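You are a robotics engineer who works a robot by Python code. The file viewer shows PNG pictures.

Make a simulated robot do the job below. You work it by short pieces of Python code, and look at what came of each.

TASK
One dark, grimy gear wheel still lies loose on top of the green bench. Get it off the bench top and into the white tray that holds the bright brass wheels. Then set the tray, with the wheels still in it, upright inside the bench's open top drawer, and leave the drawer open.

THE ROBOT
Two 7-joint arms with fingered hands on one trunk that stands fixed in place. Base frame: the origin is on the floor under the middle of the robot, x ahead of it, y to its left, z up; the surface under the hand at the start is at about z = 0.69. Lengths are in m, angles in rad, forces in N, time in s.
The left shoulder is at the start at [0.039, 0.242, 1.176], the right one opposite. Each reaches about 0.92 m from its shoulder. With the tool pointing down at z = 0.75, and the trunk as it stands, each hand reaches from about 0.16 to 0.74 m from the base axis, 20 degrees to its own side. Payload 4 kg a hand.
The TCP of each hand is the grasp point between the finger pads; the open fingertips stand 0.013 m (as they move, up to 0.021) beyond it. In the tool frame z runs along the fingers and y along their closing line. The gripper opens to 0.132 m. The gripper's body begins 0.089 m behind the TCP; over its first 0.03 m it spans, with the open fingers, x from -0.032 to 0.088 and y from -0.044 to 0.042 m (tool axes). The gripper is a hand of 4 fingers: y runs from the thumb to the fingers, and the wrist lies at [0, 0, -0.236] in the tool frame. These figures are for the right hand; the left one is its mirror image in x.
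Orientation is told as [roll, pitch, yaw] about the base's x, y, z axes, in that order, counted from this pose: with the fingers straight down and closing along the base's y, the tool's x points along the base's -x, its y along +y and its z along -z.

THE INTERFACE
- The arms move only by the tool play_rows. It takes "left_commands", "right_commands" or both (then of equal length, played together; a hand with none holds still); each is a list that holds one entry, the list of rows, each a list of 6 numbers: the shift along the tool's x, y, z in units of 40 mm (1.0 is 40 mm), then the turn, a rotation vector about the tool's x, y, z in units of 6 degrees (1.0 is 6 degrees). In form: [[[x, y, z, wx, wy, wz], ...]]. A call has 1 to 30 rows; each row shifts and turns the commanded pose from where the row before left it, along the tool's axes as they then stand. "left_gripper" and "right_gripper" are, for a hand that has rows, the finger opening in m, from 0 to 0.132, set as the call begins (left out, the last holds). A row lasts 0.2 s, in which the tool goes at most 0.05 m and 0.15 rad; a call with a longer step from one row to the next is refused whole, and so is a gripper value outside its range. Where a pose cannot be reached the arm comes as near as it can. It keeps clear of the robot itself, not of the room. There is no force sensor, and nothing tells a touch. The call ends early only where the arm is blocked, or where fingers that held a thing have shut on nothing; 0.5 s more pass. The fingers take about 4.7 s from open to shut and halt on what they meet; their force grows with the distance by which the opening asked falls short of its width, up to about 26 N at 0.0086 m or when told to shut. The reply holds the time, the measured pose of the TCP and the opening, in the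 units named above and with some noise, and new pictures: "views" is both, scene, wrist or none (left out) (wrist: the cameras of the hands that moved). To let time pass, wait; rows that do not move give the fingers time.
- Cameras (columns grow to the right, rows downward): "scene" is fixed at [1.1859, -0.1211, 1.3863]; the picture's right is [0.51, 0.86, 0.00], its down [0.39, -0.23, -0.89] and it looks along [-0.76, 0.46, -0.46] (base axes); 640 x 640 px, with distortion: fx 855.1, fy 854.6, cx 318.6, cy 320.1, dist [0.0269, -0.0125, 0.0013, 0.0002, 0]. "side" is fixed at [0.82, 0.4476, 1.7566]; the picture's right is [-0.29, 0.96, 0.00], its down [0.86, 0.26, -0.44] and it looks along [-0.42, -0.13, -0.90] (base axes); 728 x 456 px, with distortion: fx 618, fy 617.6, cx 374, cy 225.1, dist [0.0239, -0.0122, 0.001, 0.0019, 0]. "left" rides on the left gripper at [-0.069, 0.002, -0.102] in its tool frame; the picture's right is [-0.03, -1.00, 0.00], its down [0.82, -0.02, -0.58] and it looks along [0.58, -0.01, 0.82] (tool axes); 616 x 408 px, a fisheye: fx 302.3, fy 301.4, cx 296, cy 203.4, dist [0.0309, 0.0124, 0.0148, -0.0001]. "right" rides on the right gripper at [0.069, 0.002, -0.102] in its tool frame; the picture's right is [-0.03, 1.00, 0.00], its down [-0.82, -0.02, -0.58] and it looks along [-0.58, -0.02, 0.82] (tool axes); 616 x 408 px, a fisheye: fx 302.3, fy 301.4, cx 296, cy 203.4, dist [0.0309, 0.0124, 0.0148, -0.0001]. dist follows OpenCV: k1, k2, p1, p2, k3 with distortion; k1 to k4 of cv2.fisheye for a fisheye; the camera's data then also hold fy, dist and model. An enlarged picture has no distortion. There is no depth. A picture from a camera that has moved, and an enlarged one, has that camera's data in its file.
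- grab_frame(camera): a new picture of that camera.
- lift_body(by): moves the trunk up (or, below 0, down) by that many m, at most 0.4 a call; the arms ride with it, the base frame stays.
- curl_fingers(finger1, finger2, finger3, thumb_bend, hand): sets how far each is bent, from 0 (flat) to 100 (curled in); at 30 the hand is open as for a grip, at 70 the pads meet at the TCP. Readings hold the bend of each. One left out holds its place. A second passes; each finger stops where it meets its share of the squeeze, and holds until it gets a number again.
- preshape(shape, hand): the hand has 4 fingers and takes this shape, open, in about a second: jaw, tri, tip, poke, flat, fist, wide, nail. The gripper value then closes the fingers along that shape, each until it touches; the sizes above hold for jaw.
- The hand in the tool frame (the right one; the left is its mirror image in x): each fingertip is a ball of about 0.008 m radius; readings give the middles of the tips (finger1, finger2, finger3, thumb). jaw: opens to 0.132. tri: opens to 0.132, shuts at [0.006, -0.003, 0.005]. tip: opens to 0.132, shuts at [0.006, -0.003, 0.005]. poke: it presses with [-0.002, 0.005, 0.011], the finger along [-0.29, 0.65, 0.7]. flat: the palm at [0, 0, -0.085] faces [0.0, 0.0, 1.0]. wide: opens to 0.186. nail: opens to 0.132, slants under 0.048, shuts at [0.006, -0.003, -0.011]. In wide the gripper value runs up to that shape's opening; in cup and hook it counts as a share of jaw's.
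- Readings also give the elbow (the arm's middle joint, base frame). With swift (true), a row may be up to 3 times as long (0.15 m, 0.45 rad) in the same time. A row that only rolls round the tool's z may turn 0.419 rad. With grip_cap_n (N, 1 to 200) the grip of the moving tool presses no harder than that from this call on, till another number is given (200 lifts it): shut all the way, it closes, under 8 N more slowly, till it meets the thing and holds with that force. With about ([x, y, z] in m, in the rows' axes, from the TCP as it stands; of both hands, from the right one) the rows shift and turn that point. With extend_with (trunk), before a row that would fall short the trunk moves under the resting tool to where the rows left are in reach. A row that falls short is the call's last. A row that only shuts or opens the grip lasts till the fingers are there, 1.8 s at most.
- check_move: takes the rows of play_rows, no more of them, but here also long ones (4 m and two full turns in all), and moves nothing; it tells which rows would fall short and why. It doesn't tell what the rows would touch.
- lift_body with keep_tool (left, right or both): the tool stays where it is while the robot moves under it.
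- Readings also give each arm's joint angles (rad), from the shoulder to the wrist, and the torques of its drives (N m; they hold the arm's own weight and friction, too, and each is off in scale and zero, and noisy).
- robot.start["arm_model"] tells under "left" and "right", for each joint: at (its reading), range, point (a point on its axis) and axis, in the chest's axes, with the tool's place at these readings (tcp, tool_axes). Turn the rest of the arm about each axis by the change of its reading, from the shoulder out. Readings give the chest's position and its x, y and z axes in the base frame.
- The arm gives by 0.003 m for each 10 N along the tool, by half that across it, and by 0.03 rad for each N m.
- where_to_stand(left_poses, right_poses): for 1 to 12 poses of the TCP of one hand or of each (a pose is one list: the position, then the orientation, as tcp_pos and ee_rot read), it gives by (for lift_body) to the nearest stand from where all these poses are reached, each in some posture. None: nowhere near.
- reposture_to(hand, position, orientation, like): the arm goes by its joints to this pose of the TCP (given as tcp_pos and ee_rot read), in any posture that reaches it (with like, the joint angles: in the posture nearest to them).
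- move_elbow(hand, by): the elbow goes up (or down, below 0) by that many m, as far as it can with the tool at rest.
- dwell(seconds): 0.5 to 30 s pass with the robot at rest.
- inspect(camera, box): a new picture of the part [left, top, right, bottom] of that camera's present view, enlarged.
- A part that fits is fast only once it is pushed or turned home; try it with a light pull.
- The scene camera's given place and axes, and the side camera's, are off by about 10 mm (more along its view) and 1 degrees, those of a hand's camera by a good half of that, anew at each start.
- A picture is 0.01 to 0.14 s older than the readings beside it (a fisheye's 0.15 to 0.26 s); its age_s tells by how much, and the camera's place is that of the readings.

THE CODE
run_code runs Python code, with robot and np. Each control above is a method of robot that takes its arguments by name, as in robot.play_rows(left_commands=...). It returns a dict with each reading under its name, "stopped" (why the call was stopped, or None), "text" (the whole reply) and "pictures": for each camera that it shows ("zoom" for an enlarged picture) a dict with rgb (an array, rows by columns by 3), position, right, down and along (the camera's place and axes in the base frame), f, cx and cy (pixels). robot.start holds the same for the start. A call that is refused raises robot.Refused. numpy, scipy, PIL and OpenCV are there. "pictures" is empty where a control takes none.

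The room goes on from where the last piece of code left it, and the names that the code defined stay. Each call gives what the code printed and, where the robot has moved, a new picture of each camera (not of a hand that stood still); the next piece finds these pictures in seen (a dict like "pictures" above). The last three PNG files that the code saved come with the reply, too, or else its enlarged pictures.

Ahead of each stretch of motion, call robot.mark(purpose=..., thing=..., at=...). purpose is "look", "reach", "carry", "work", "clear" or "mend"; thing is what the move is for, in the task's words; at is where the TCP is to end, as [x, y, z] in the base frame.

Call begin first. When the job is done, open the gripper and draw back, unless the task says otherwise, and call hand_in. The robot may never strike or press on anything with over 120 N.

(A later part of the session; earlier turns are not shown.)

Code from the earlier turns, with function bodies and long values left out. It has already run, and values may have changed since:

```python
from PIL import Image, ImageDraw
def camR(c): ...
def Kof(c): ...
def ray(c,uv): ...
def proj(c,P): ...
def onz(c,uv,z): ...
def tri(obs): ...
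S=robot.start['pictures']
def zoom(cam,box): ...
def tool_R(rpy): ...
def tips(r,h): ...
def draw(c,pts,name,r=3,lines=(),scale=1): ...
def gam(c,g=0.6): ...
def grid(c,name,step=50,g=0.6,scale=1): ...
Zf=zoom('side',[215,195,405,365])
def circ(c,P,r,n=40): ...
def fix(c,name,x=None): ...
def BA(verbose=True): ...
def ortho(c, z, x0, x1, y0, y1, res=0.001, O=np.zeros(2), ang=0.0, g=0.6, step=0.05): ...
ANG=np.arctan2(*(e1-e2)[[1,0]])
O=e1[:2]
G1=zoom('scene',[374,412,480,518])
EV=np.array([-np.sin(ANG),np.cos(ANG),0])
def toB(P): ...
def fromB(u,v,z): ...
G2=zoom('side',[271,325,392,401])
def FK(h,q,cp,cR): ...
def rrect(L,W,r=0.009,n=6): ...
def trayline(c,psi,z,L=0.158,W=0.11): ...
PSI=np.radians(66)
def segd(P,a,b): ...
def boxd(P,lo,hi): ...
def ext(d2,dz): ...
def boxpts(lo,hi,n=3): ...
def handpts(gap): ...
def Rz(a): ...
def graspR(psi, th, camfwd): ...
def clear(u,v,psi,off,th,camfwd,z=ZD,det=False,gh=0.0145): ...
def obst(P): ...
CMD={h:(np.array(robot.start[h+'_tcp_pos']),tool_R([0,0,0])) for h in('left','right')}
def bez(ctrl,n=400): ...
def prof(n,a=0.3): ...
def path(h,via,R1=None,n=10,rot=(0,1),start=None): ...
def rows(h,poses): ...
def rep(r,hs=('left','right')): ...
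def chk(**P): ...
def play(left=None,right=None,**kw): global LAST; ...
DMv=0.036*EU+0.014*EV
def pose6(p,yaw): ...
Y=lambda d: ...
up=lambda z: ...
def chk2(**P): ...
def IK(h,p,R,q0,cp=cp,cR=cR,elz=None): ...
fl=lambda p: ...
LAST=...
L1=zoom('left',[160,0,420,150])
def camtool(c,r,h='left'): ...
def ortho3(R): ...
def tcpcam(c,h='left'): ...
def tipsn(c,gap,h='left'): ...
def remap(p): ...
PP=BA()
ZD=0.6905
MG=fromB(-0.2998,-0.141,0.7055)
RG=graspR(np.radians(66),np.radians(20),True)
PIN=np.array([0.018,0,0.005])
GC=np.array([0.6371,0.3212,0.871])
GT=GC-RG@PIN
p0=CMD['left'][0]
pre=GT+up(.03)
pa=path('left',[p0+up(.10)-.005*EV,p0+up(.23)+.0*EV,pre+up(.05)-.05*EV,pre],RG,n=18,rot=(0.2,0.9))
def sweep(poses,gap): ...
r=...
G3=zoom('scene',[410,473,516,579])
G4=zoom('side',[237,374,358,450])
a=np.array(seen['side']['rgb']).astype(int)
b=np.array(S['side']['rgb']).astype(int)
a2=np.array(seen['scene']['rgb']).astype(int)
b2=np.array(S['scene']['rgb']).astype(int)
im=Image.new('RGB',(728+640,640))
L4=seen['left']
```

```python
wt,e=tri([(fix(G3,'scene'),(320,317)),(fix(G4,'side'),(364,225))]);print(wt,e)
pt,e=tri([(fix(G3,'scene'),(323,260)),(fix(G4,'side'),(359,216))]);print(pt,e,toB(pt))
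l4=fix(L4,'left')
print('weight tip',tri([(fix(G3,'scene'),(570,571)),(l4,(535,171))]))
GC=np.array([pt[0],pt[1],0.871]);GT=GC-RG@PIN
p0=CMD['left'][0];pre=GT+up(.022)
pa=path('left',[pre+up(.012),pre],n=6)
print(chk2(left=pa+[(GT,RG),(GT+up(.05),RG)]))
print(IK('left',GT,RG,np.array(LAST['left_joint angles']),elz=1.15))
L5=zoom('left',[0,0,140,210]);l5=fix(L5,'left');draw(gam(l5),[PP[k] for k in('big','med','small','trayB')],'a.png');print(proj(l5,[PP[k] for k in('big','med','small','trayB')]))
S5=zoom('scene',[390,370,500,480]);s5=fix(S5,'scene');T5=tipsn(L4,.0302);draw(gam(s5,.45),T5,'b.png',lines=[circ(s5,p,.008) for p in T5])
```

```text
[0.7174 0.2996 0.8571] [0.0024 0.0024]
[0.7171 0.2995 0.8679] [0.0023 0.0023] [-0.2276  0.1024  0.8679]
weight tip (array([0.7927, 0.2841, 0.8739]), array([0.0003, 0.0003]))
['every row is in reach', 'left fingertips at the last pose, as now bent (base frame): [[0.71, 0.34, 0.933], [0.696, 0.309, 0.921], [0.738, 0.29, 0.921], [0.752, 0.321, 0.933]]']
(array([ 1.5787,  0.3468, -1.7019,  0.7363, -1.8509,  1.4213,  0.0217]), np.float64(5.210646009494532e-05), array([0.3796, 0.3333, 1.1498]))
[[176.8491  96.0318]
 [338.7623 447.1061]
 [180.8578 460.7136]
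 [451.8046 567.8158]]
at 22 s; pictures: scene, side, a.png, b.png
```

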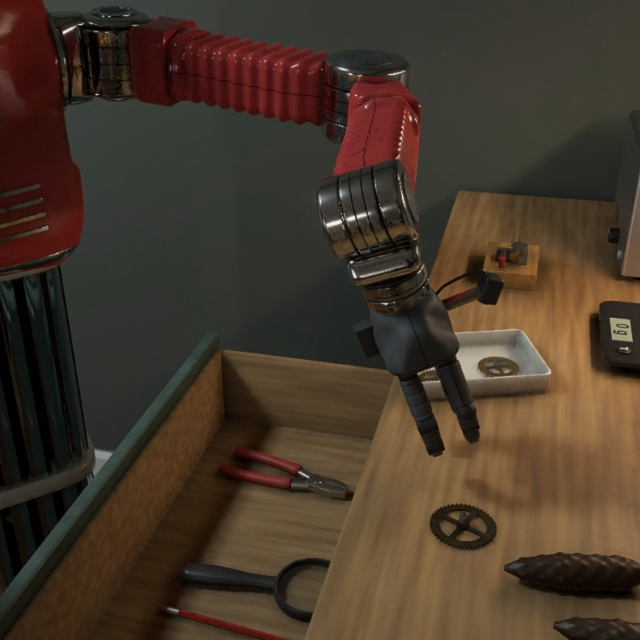

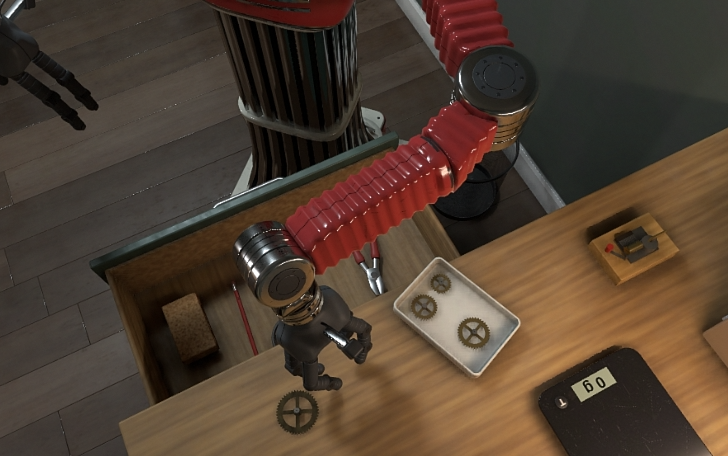

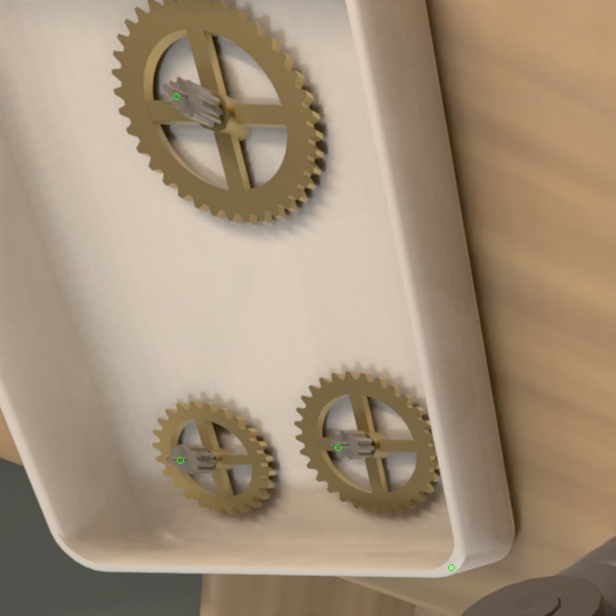

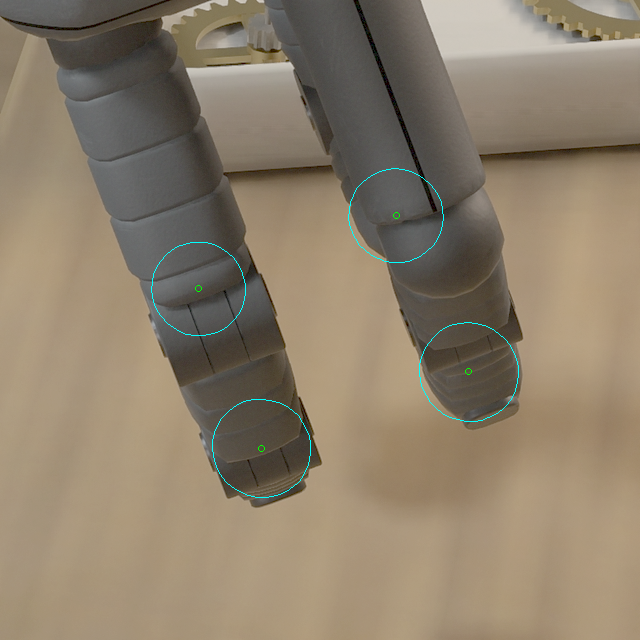

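```python
for z in(G1,G2,G3,G4): print({a:b for a,b in z.items() if a in('f','cx','cy','age_s','position')})
print(onz(fix(G3,'scene'),(320,317),.8628),onz(fix(G4,'side'),(364,225),.8628))
print(onz(fix(seen['scene'],'scene'),(463,525.5),.8628),onz(fix(seen['side'],'side'),(297.3,411.5),.8628))
G5=zoom('scene',[410,473,516,579]);G6=zoom('side',[237,374,358,450])
L6=zoom('left',[350,125,470,245]);R6=zoom('right',[500,200,616,320])
def ring(c,r,z): t=np.linspace(0,2*np.pi,60);return np.c_[c[0]+r*np.cos(t),c[1]+r*np.sin(t),np.full(60,z)]
ca=onz(fix(G3,'scene'),(320,317),.8628);cb=onz(fix(G4,'side'),(364,225),.8628)
draw(gam(fix(L6,'left'),.45),[ca,cb],'a.png',lines=[ring(ca,.03,.8628),ring(cb,.03,.8628)])
draw(gam(fix(G5,'scene'),.45),[ca,cb],'b.png',lines=[ring(ca,.03,.8628),ring(cb,.03,.8628)])
draw(gam(fix(G6,'side'),.45),[ca,cb],'c.png',lines=[ring(ca,.03,.8628),ring(cb,.03,.8628)])
```

```text
{'position': array([ 1.1859, -0.1211,  1.3863]), 'f': 5170.5, 'cx': -334.3, 'cy': -554.7, 'age_s': 0.109}
{'position': array([0.82  , 0.4476, 1.7566]), 'f': 3701.6, 'cx': 618.5, 'cy': -598.1, 'age_s': 0.081}
{'position': array([ 1.1859, -0.1211,  1.3863]), 'f': 5170.5, 'cx': -550.6, 'cy': -921.2, 'age_s': 0.063}
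{'position': array([0.82  , 0.4476, 1.7566]), 'f': 3705.6, 'cx': 822.3, 'cy': -891.1, 'age_s': 0.101}
[0.7245 0.2961 0.8628] [0.7162 0.299  0.8628]
[0.7246 0.296  0.8628] [0.7161 0.2987 0.8628]
at 22 s; pictures: a.png, b.png, c.png
```

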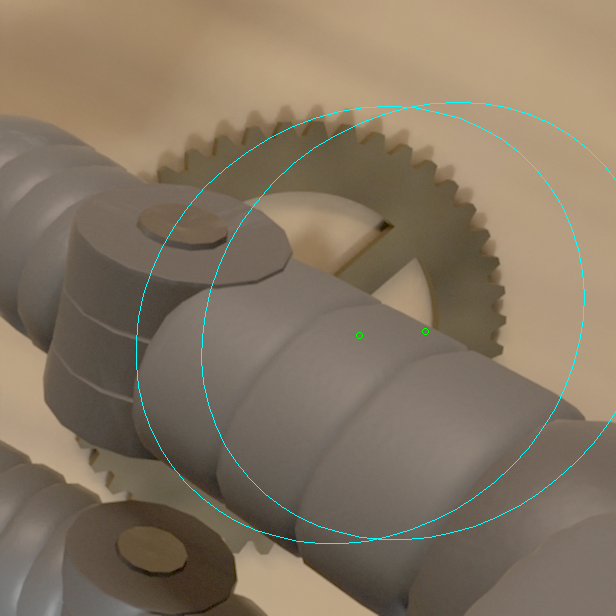

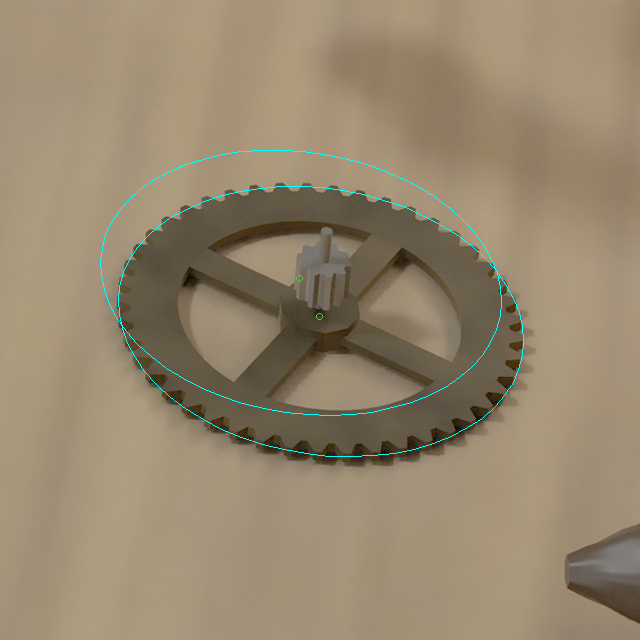

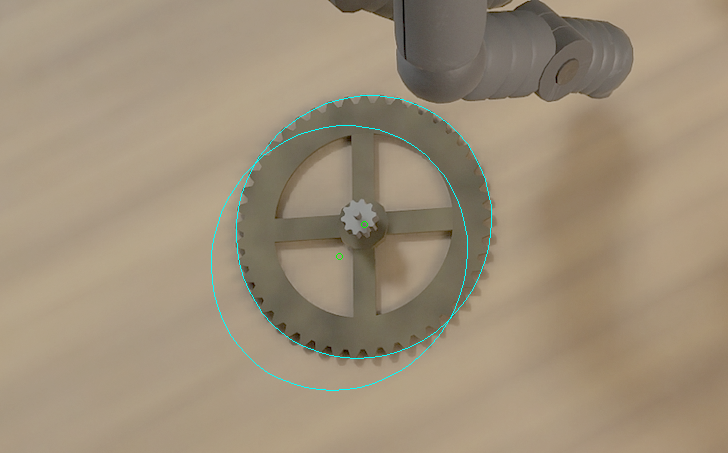

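```python
r=robot.dwell(seconds=0.8);LAST=r;rep(r,['left'])
```

```text
t 23.0 stopped None chest [0.0186, 0.0, 1.1756]
left [0.6437, 0.3347, 0.9113] [0.004, -0.347, 1.151] err [ 0.0004 -0.0004 -0.0006] gap 0.0306 tri [61.0, 61.0, 61.0, 60.0]
  tips [[-0.017, 0.0228, 0.0051], [0.0173, 0.0229, 0.005], [0.0185, -0.0231, 0.0048], [-0.0186, -0.0233, 0.0048]]
  q [1.56, 0.672, -1.55, 1.335, -1.963, 1.614, 0.246] tau [28.27, 1.03, 10.2, 0.31, -0.26, 0.06, 0.1] elbow [0.3357, 0.4363, 1.1555]
at 23 s; pictures: scene, side
```

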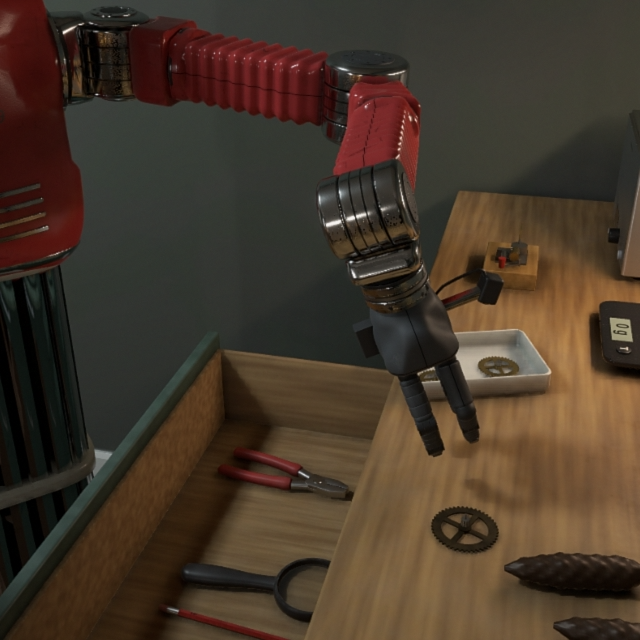

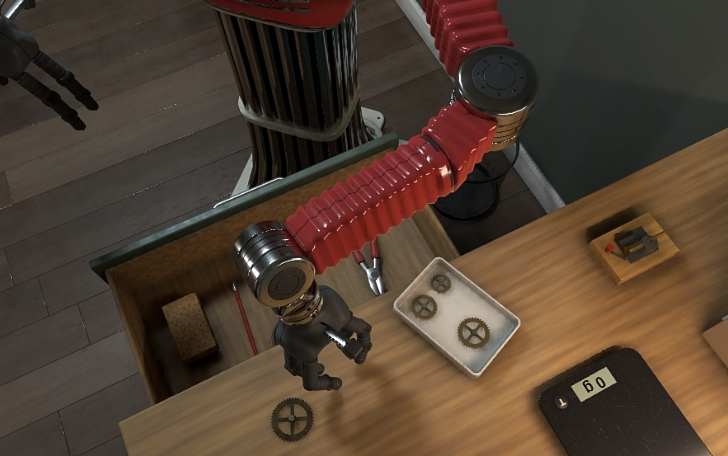

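```python
G5=zoom('scene',[412,476,518,582]);G6=zoom('side',[232,380,353,456]);L6=zoom('left',[370,120,490,240])
ca=onz(fix(seen['scene'],'scene'),(465,528.7),.8628);cb=onz(fix(seen['side'],'side'),(292.3,419.3),.8628);print(ca,cb)
for n,z,nm in(('left',L6,'a.png'),('scene',G5,'b.png'),('side',G6,'c.png')):
    draw(gam(fix(z,n),.45),[ca,ca+up(.0103)],nm,lines=[ring(ca,.03,.8628)]);print(proj(fix(z,n),[ca,ca+up(.0103)]))
```

```text
[0.7288 0.2949 0.8628] [0.7281 0.2958 0.8628]
[[346.5063 350.1887]
 [386.7524 366.7456]]
[[319.9939 318.4046]
 [325.055  264.5371]]
[[357.7937 236.7011]
 [352.3923 229.6063]]
at 23 s; pictures: a.png, b.png, c.png
```

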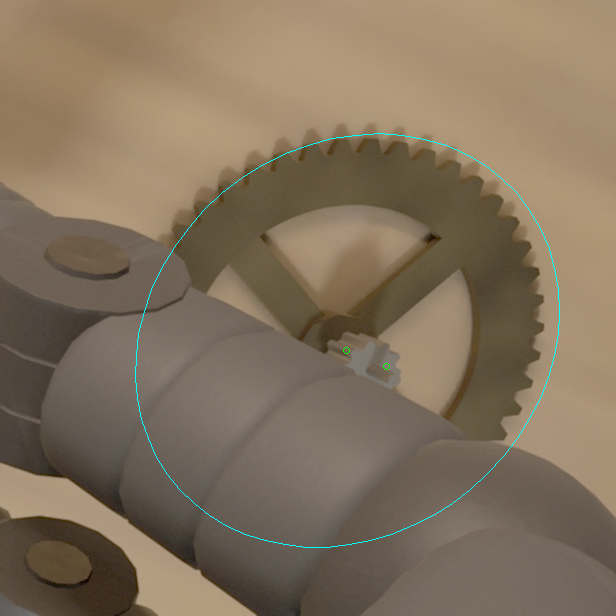

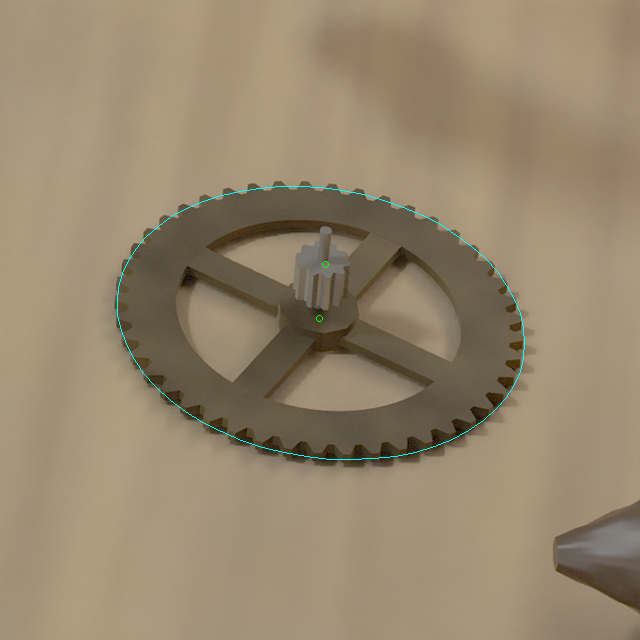

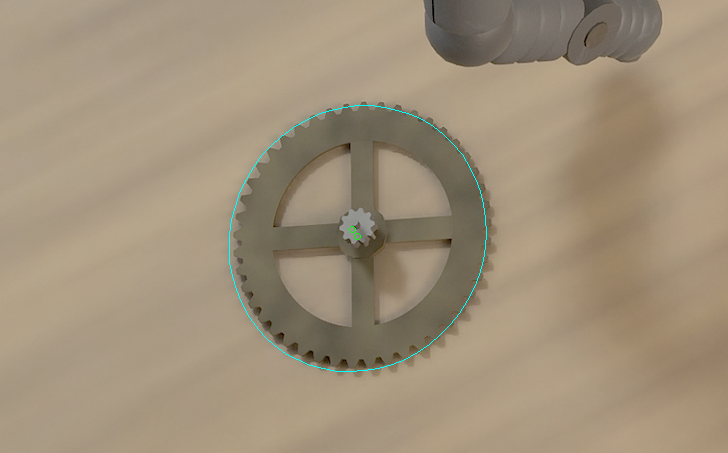

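```python
pt,e=tri([(fix(G5,'scene'),(323,259)),(fix(G6,'side'),(358,225)),(fix(L6,'left'),(376,370))]);print(pt,e)
GC=np.array([pt[0],pt[1],0.8715]);GT=GC-RG@PIN
pre=GT+up(.02)
pa=path('left',[pre+up(.012),pre],n=6)
t=chk2(left=pa+[(GT,RG),(GT+up(.05),RG)])[0];print(t)
if t.startswith('every'):
    robot.mark(purpose='reach',thing='dark gear wheel',at=fl(GT))
    r=play(left=pa,left_gripper=0.022)
    L7=zoom('left',[230,150,360,280]);S7=zoom('scene',[412,466,518,572])
    print(tcpcam(L7)[0],CMD['left'][0])
    T7=tipsn(L7,r['left_finger_gap'])
    for n,z,nm in(('left',L7,'a.png'),('scene',S7,'b.png')):
        c=fix(z,n);draw(gam(c,.45),[pt],nm,lines=[ring(pt,.03,.8632)]+[circ(c,p,.008) for p in T7]);print(proj(c,pt))
```

```text
[0.7275 0.2954 0.8731] [0.0002 0.0003 0.0004]
every row is in reach
t 24.6 stopped None chest [0.0187, -0.0001, 1.1756]
left [0.7333, 0.3099, 0.9017] [0.006, -0.347, 1.151] err [-0.0004  0.0006 -0.0007] gap 0.0217 tri [63.0, 63.0, 63.0, 63.0]
  tips [[-0.0181, 0.0182, 0.0047], [0.0182, 0.0187, 0.0055], [0.0184, -0.0188, 0.0047], [-0.018, -0.0193, 0.0055]]
  q [1.56, 0.302, -1.548, 0.651, -1.965, 1.491, -0.044] tau [32.49, 0.79, 5.81, 0.36, -0.31, -0.11, 0.08] elbow [0.3838, 0.3192, 1.1486]
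[0.7334 0.3108 0.9023] [0.7337 0.3093 0.9024]
[[297.1199 312.4678]]
[[322.0268 318.5969]]
at 25 s; pictures: scene, left, side, a.png, b.png
```

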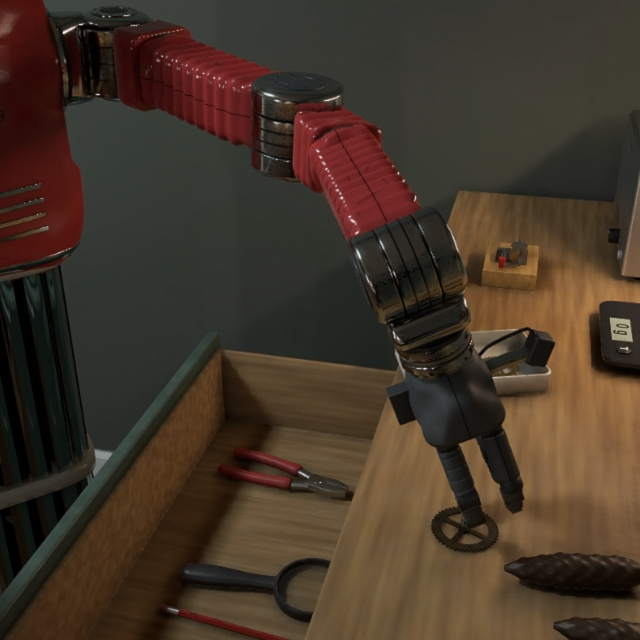

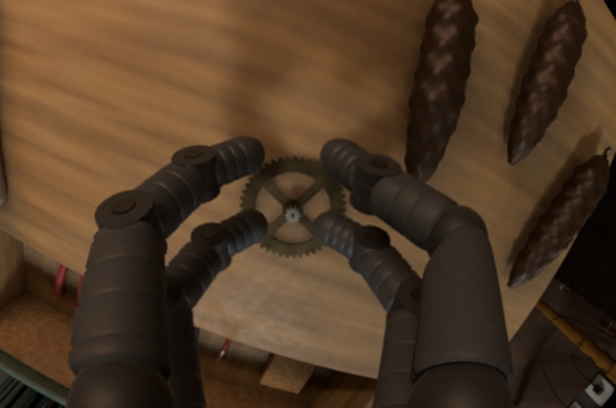

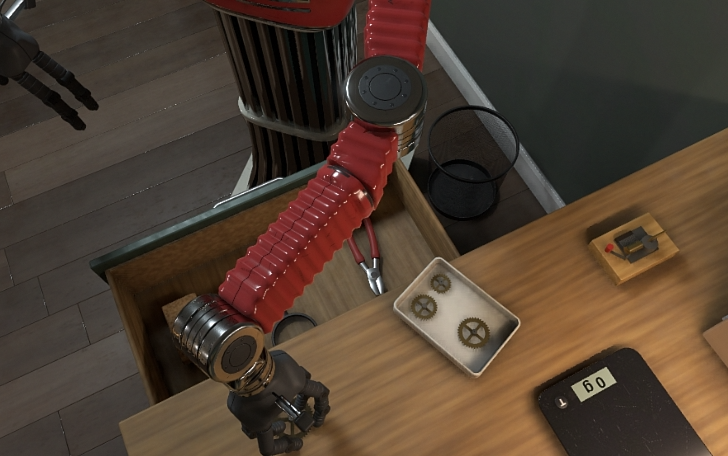

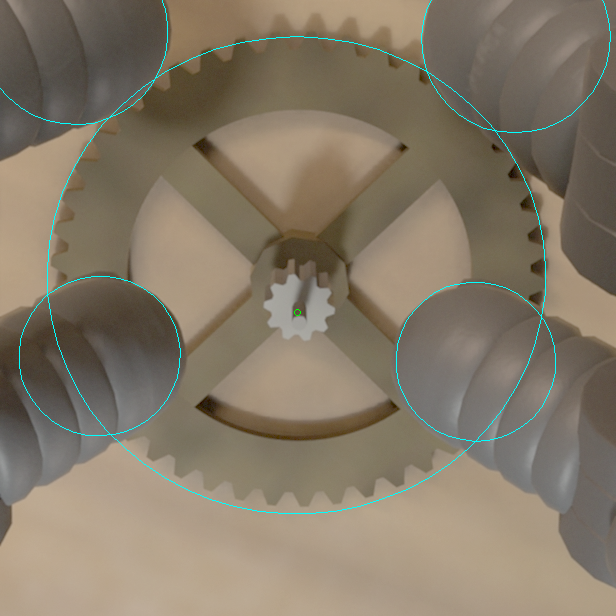

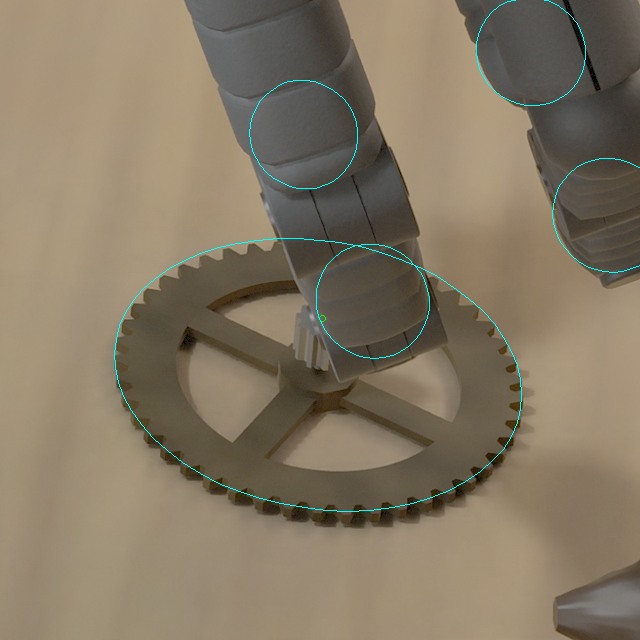

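```python
def ontoolx(c,uv,x):
    p,R=tcpcam(c);o,d=ray(fix(c,'left'),uv);o=R.T@(o-p);d=R.T@d;return o+d*(x-o[0])/d[0]
for uv,x in(((211,233),.009),((194,156),-.027),((124,206),-.028),((371,236),.009),((377,164),-.027)): print(ontoolx(seen['left'],uv,x))
pt2=onz(fix(L7,'left'),(299,307),.8731);print(pt2,(T7[1]+T7[2])/2)
```

```text
[ 0.009   0.0327 -0.0108]
[-0.027   0.0334 -0.0126]
[-0.028   0.0448 -0.043 ]
[ 0.009  -0.0329 -0.0112]
[-0.027  -0.0276 -0.0162]
[0.7279 0.2959 0.8731] [0.7271 0.2969 0.8915]
at 25 s; pictures: none, as the robot has not moved
```

```python
GT=CMD['left'][0]+np.array([0.0007,-0.0009,-0.0203])
robot.mark(purpose='reach',thing='dark gear wheel',at=fl(GT))
r=play(left=path('left',[GT],n=3))
r=play(left=[CMD['left']]*2,left_gripper=0.0,grip_cap_n=10)
L8=zoom('left',[225,140,365,280]);S8=zoom('scene',[412,466,518,572])
print(tcpcam(L8)[0],CMD['left'][0])
grid(L8,'a.png',g=.45);grid(S8,'b.png',g=.45)
```

```text
t 25.5 stopped None chest [0.0192, -0.0004, 1.176]
left [0.7332, 0.3098, 0.885] [0.005, -0.35, 1.154] err [-0.0012  0.0014  0.0029] gap 0.0217 tri [63.0, 63.0, 64.0, 63.0]
  tips [[-0.0181, 0.0182, 0.0047], [0.0182, 0.0187, 0.0055], [0.0184, -0.0188, 0.0047], [-0.018, -0.0193, 0.0055]]
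  q [1.534, 0.291, -1.553, 0.632, -1.972, 1.461, -0.04] tau [27.72, 0.28, 5.43, 0.53, 0.13, -0.05, 0.1] elbow [0.3861, 0.3161, 1.1374]
t 26.9 stopped None chest [0.0194, -0.0003, 1.1759]
left [0.7332, 0.3095, 0.8846] [0.004, -0.348, 1.154] err [-0.0012  0.0011  0.0025] gap 0.0013 tri [71.0, 69.0, 69.0, 70.0]
  tips [[-0.0184, 0.0059, 0.0041], [0.0186, 0.0097, 0.0045], [0.0183, -0.0099, 0.0056], [-0.0184, -0.0072, 0.0052]]
  q [1.534, 0.291, -1.552, 0.632, -1.97, 1.461, -0.04] tau [28.42, 0.26, 4.69, -0.12, -0.02, -0.11, 0.07] elbow [0.3871, 0.3153, 1.1356]
[0.735  0.3102 0.8844] [0.7344 0.3084 0.8821]
at 27 s; pictures: scene, left, side, a.png, b.png
```

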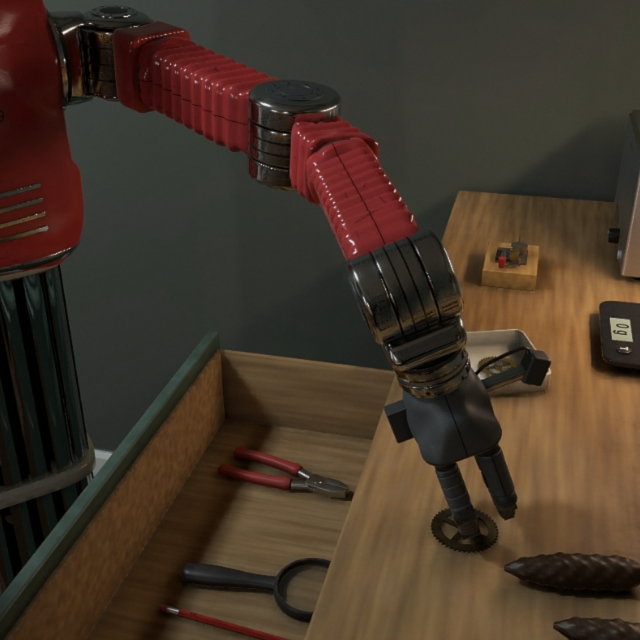

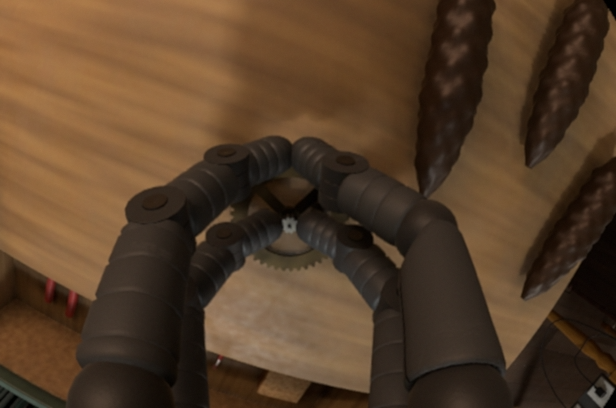

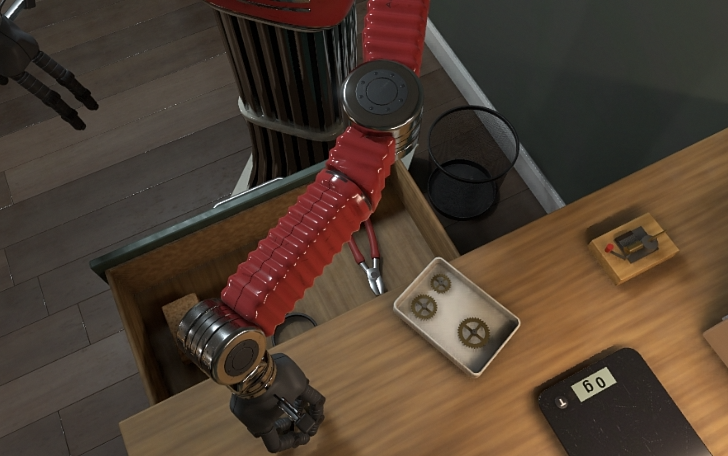

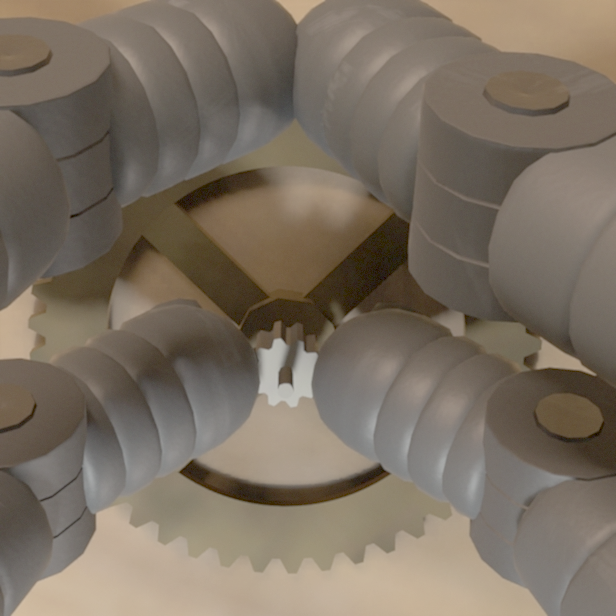

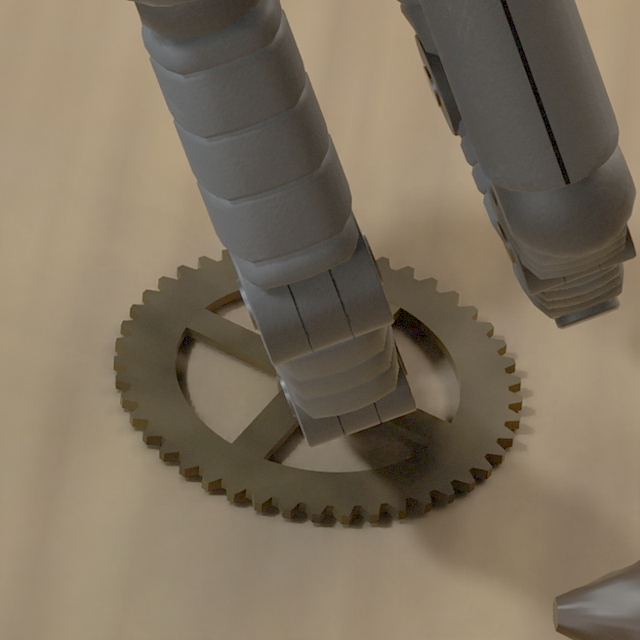

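```python
TC=np.mean([PP['tray'+k] for k in 'ABCD'],0);E1=np.array([np.cos(PSI),np.sin(PSI),0]);E2=np.array([np.sin(PSI),-np.cos(PSI),0])
print(TC,{k:((PP[k]-TC)@E1,(PP[k]-TC)@E2) for k in('big','med','small')})
DC=TC-0.005*E1-0.012*E2;DC[2]=0.8738+0.006
DT=DC-RG@PIN
robot.mark(purpose='carry',thing='dark gear wheel',at=fl(DT))
r=play(left=path('left',[CMD['left'][0]+up(.025)],n=5))
L9=zoom('left',[225,140,365,280]);S9=zoom('scene',[412,450,518,556])
print(tcpcam(L9)[0],CMD['left'][0])
grid(L9,'a.png',g=.45);grid(S9,'b.png',g=.45)
```

```text
[0.516  0.475  0.8849] {'big': (np.float64(0.034897193589848434), np.float64(0.0006562748437451934)), 'med': (np.float64(-0.045407129101585494), np.float64(0.018446690246911767)), 'small': (np.float64(-0.050138855314258206), np.float64(-0.02741649658016827))}
t 28.3 stopped None chest [0.0211, 0.0, 1.1772]
left [0.7351, 0.3086, 0.908] [0.004, -0.348, 1.154] err [0.0007 0.0002 0.0009] gap 0.0013 tri [71.0, 69.0, 69.0, 70.0]
  tips [[-0.0184, 0.0059, 0.0041], [0.0186, 0.0097, 0.0045], [0.0183, -0.0099, 0.0056], [-0.0184, -0.0072, 0.0052]]
  q [1.569, 0.297, -1.548, 0.644, -1.963, 1.496, -0.047] tau [33.39, 0.05, 6.15, 0.42, -0.2, -0.13, 0.02] elbow [0.3834, 0.3153, 1.151]
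[0.735  0.3086 0.908 ] [0.7344 0.3084 0.9071]
at 28 s; pictures: scene, left, side, a.png, b.png
```

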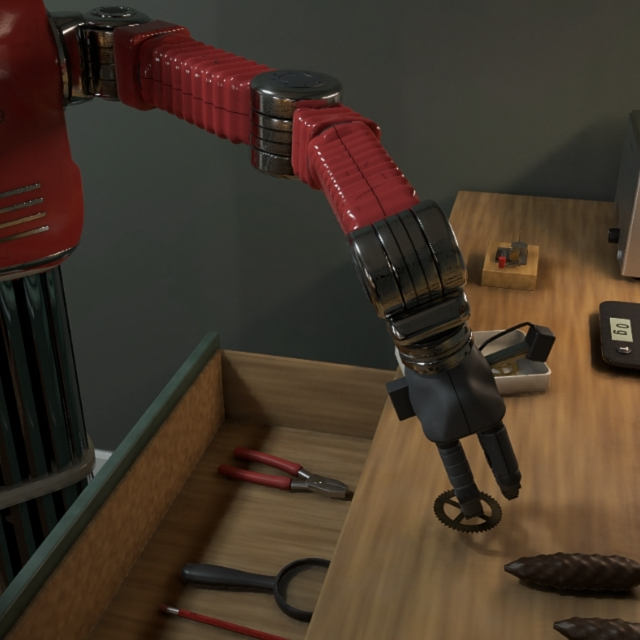

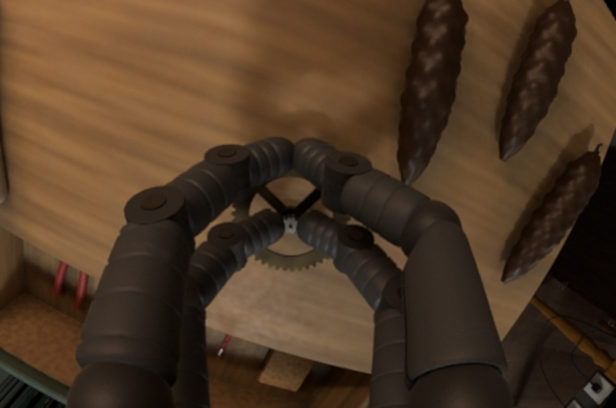

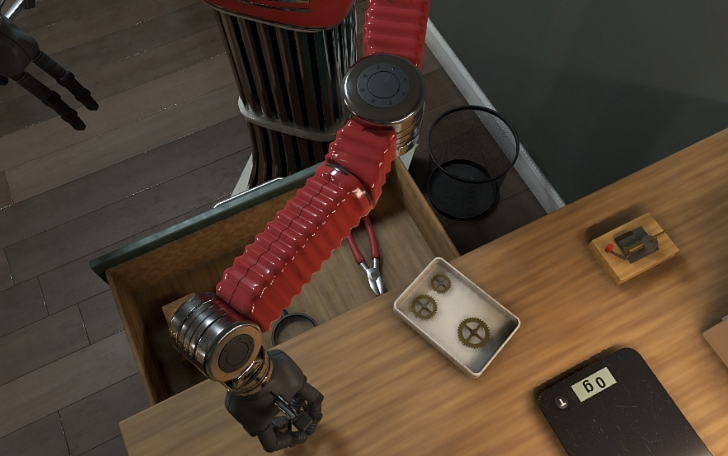

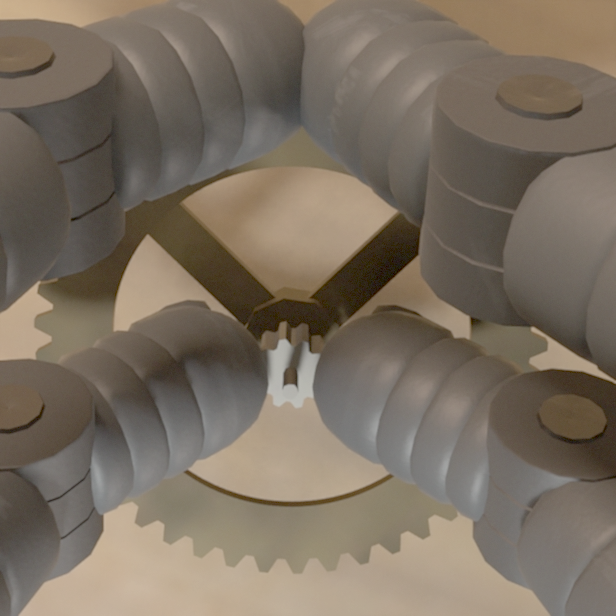

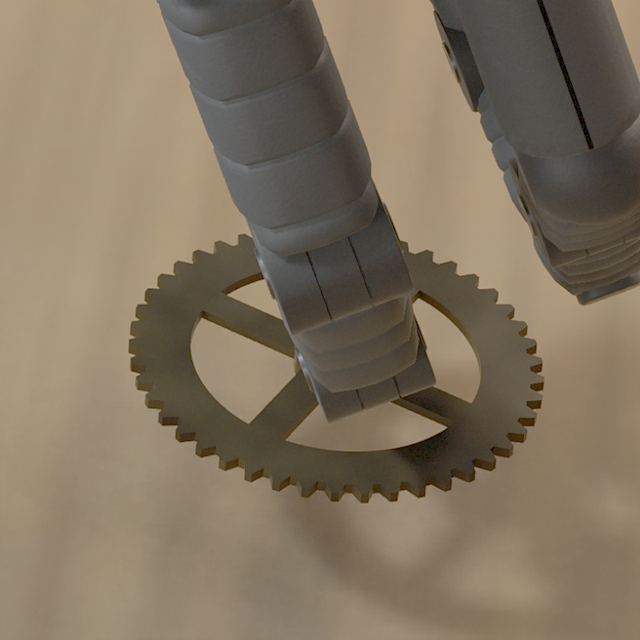

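```python
p0=CMD['left'][0];pre=DT+up(.02)
pa=path('left',[p0+up(.03)+.1*(pre-p0),pre+up(.035)+.06*(p0-pre),pre],n=13)
for p,R in pa: g=p+RG@PIN;print(toB(g),'s',((g-TC)@E2).round(3),'bottom',(p[2]-.0244).round(3))
t=chk2(left=pa+[(DT,RG)])[0];print(t)
ok=all(p[2]-.0244>0.895 for p,R in pa if 0.015<(p+RG@PIN-TC)@E2<0.10)
if t.startswith('every') and ok:
    r=play(left=pa)
    L10=zoom('left',[150,40,470,330]);grid(L10,'a.png',g=.5,scale=1.3)
    S10=zoom('scene',[385,280,560,455]);grid(S10,'b.png',g=.5)
    print(tcpcam(L10)[0],CMD['left'][0])
```

```text
[-0.22    0.1064  0.8993] s 0.264 bottom 0.886
[-0.2312  0.1051  0.9048] s 0.253 bottom 0.891
[-0.2534  0.1026  0.9111] s 0.231 bottom 0.898
[-0.283   0.0993  0.9163] s 0.202 bottom 0.903
[-0.3139  0.0959  0.9197] s 0.172 bottom 0.906
[-0.3449  0.0924  0.9218] s 0.142 bottom 0.908
[-0.376   0.0889  0.9226] s 0.112 bottom 0.909
[-0.407   0.0855  0.9222] s 0.082 bottom 0.909
[-0.4381  0.082   0.9202] s 0.051 bottom 0.907
[-0.4678  0.0787  0.9161] s 0.023 bottom 0.903
[-0.4898  0.0762  0.9099] s 0.001 bottom 0.896
[-0.5004  0.0751  0.9036] s -0.009 bottom 0.89
[-0.5033  0.0747  0.8998] s -0.012 bottom 0.886
every row is in reach
t 31.4 stopped None chest [0.0209, 0.0, 1.1772]
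left [0.5096, 0.4892, 0.9124] [0.002, -0.35, 1.154] err [ 0.0004 -0.      0.0017] gap 0.0021 tri [71.0, 69.0, 69.0, 70.0]
  tips [[-0.0184, 0.0059, 0.0041], [0.0186, 0.0097, 0.0045], [0.0183, -0.0099, 0.0056], [-0.0184, -0.0072, 0.0052]]
  q [1.517, 1.23, -1.531, 1.798, -1.974, 1.56, 0.166] tau [18.14, 1.3, 10.72, 0.53, -0.29, -0.04, 0.09] elbow [0.1843, 0.5646, 1.1593]
[0.5102 0.4898 0.9114] [0.5092 0.4892 0.9107]
at 31 s; pictures: scene, left, side, a.png, b.png
```

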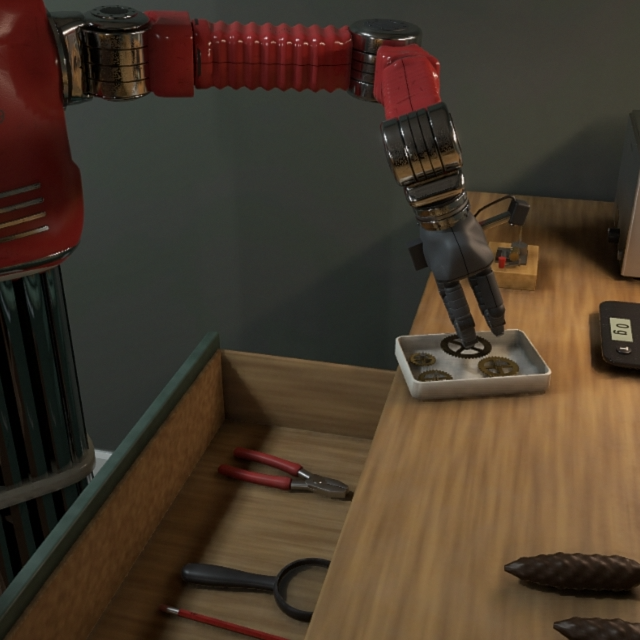

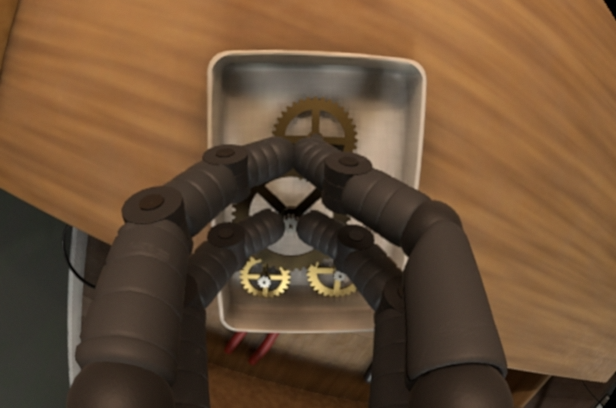

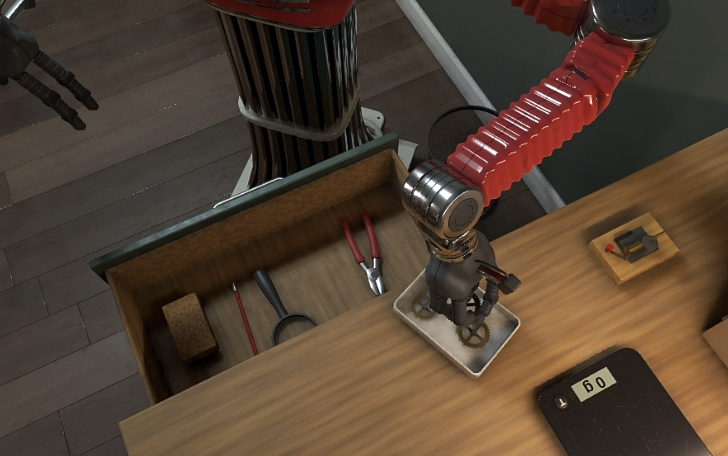

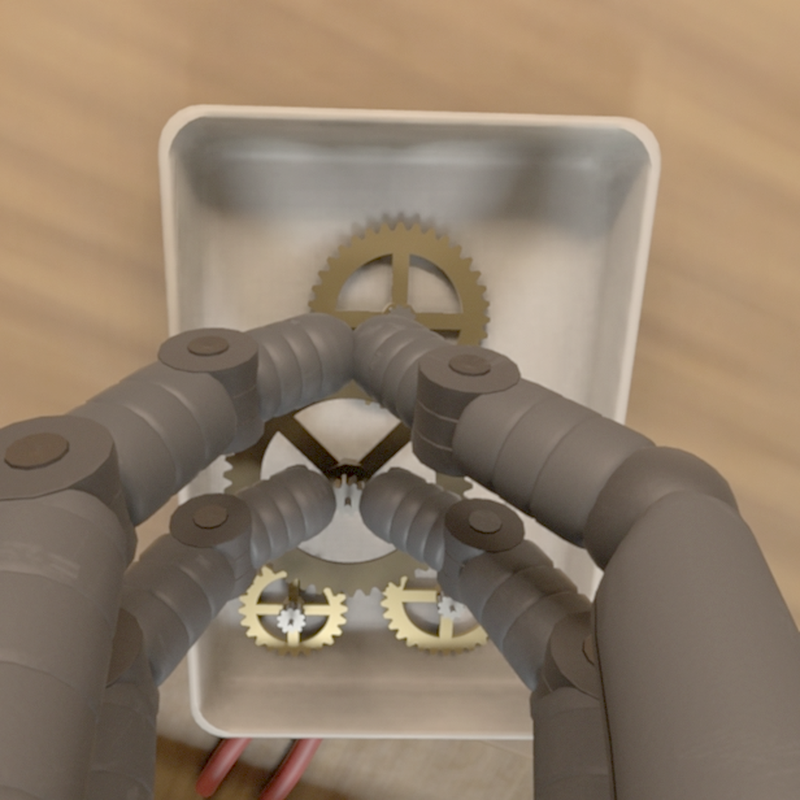

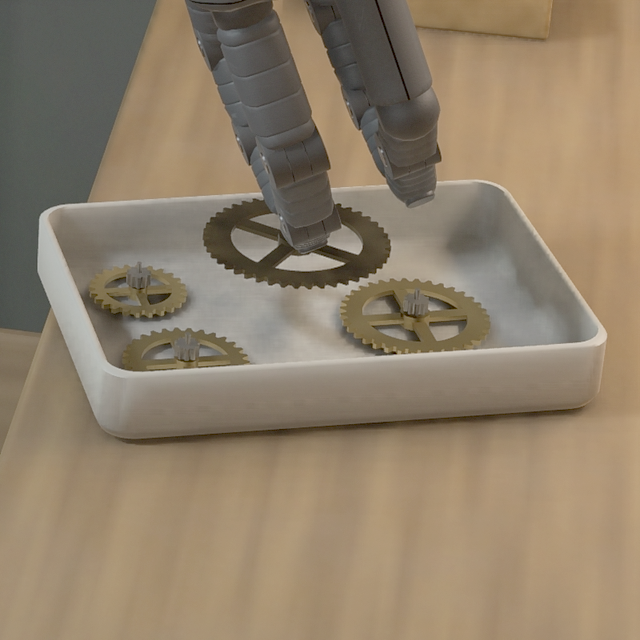

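```python
l10=fix(L10,'left')
for p in[(160,160),(168,330),(660,165),(628,420),(200,105),(620,117),(240,739),(520,740),(190,690)]:
    q=onz(l10,np.array(p)/1.3,0.8845)-TC;print(p,(q@E1).round(4),(q@E2).round(4))
print('brass wheel top',tri([(l10,(399/1.3,320/1.3)),(fix(S10,'scene'),(414,317))]))
DT2=DT-up(.0012)
robot.mark(purpose='carry',thing='dark gear wheel',at=fl(DT2))
r=play(left=path('left',[DT2],n=4))
robot.mark(purpose='clear',thing='dark gear wheel',at=fl(DT2))
r=play(left=[CMD['left']],left_gripper=0.018)
L11=zoom('left',[150,40,470,330]);grid(L11,'a.png',g=.5,scale=1.3)
S11=zoom('scene',[385,280,560,455]);grid(S11,'b.png',g=.5)
```

```text
(160, 160) 0.0674 -0.053
(168, 330) 0.0314 -0.0534
(660, 165) 0.0693 0.0553
(628, 420) 0.0125 0.0563
(200, 105) 0.0783 -0.044
(620, 117) 0.0784 0.0453
(240, 739) -0.0807 -0.0398
(520, 740) -0.0801 0.0387
(190, 690) -0.065 -0.053
brass wheel top (array([0.531 , 0.5056, 0.8669]), array([0.0003, 0.0003]))
t 32.6 stopped None chest [0.0208, 0.0, 1.1772]
left [0.5091, 0.4876, 0.8892] [0.002, -0.35, 1.152] err [-0.0001 -0.0016 -0.0003] gap 0.0021 tri [71.0, 69.0, 69.0, 70.0]
  tips [[-0.0184, 0.0059, 0.0041], [0.0186, 0.0097, 0.0045], [0.0183, -0.0099, 0.0056], [-0.0184, -0.0072, 0.0052]]
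  q [1.48, 1.222, -1.543, 1.787, -1.998, 1.52, 0.18] tau [18.22, 1.78, 10.79, 0.28, -0.17, 0.01, 0.16] elbow [0.1848, 0.5651, 1.1518]
t 33.6 stopped None chest [0.0207, 0.0, 1.1772]
left [0.509, 0.4876, 0.8894] [0.004, -0.346, 1.151] err [-0.0002 -0.0016 -0.0001] gap 0.0182 tri [65.0, 65.0, 65.0, 64.0]
  tips [[-0.0186, 0.0159, 0.0049], [0.0181, 0.0173, 0.0053], [0.0188, -0.0162, 0.0052], [-0.0181, -0.0167, 0.0051]]
  q [1.48, 1.222, -1.543, 1.789, -1.997, 1.52, 0.18] tau [18.47, 2.45, 10.57, 0.46, -0.21, -0.03, 0.09] elbow [0.1848, 0.5651, 1.1518]
at 34 s; pictures: scene, left, side, a.png, b.png
```

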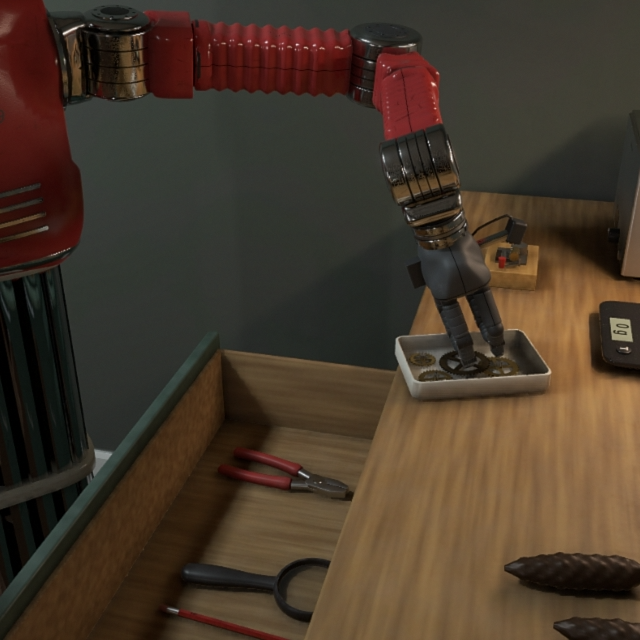

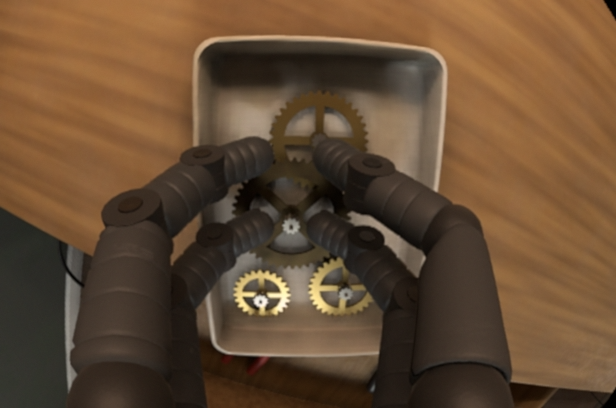

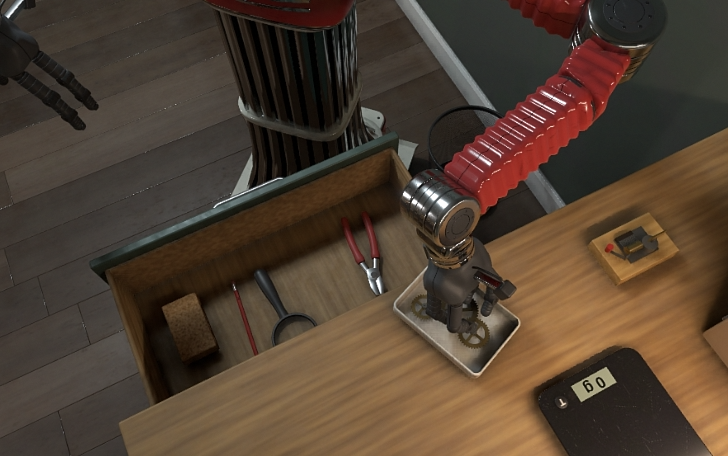

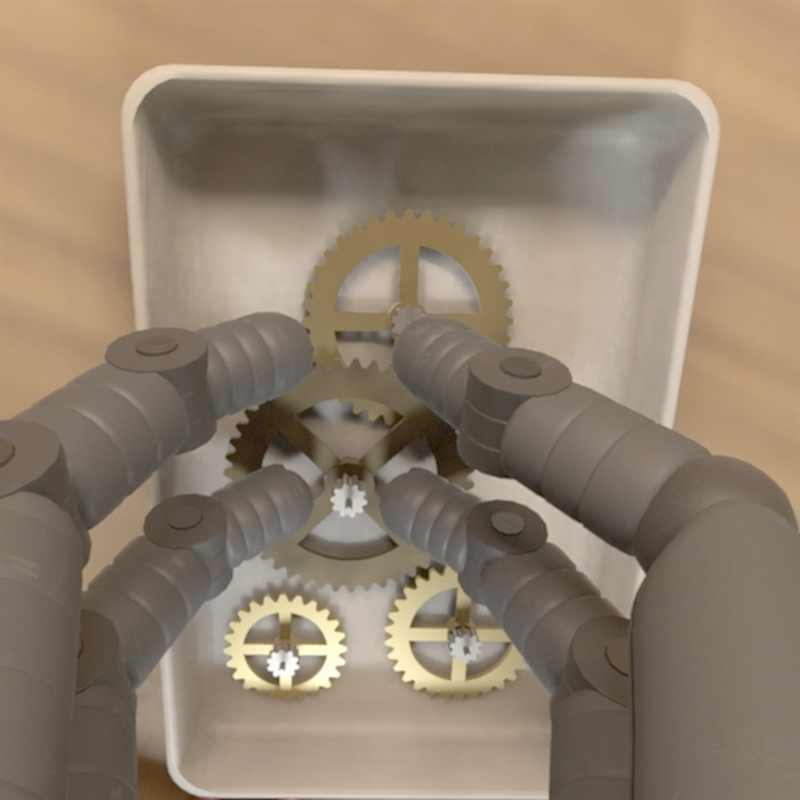

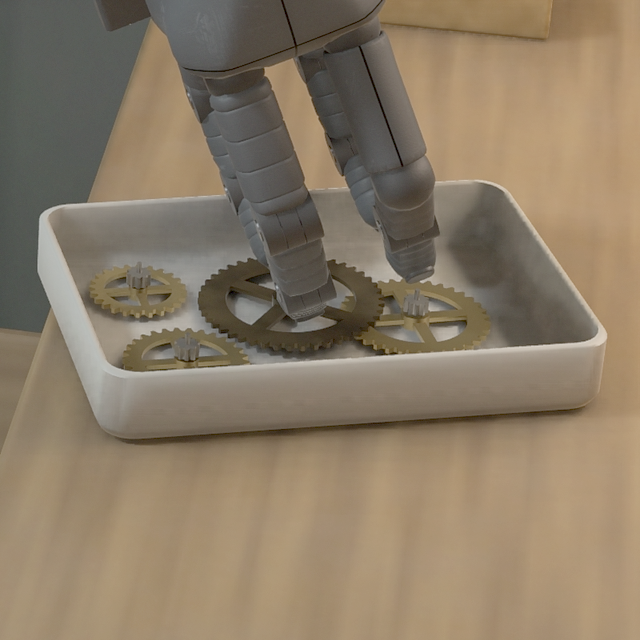

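```python
D2=zoom('side',[215,195,405,365]);d2=fix(D2,'side')
ortho(d2,0.699,-0.52,-0.18,-0.28,-0.02,res=0.0004,O=O,ang=ANG,step=0.02).save('a.png')
ortho(fix(L1,'left'),0.699,-0.52,-0.18,-0.28,-0.02,res=0.0004,O=O,ang=ANG,step=0.02).save('b.png')
l1=fix(L1,'left');zf=fix(Zf,'side')
print('front wall foot',[toB(onz(l1,p,ZD)) for p in[(10,451),(300,480),(600,511)]],[toB(onz(zf,p,ZD)) for p in[(5,216),(250,108),(470,10)]])
print('front wall top',[toB(onz(l1,p,0.801)) for p in[(10,536),(600,596)]])
```

```text
front wall foot [array([-0.5506, -0.2597,  0.6905]), array([-0.3262, -0.2573,  0.6905]), array([-0.077 , -0.2555,  0.6905])] [array([-0.1188, -0.2594,  0.6905]), array([-0.3026, -0.2589,  0.6905]), array([-0.4782, -0.2593,  0.6905])]
front wall top [array([-0.5056, -0.2669,  0.801 ]), array([-0.1168, -0.2682,  0.801 ])]
at 34 s; pictures: a.png, b.png
```

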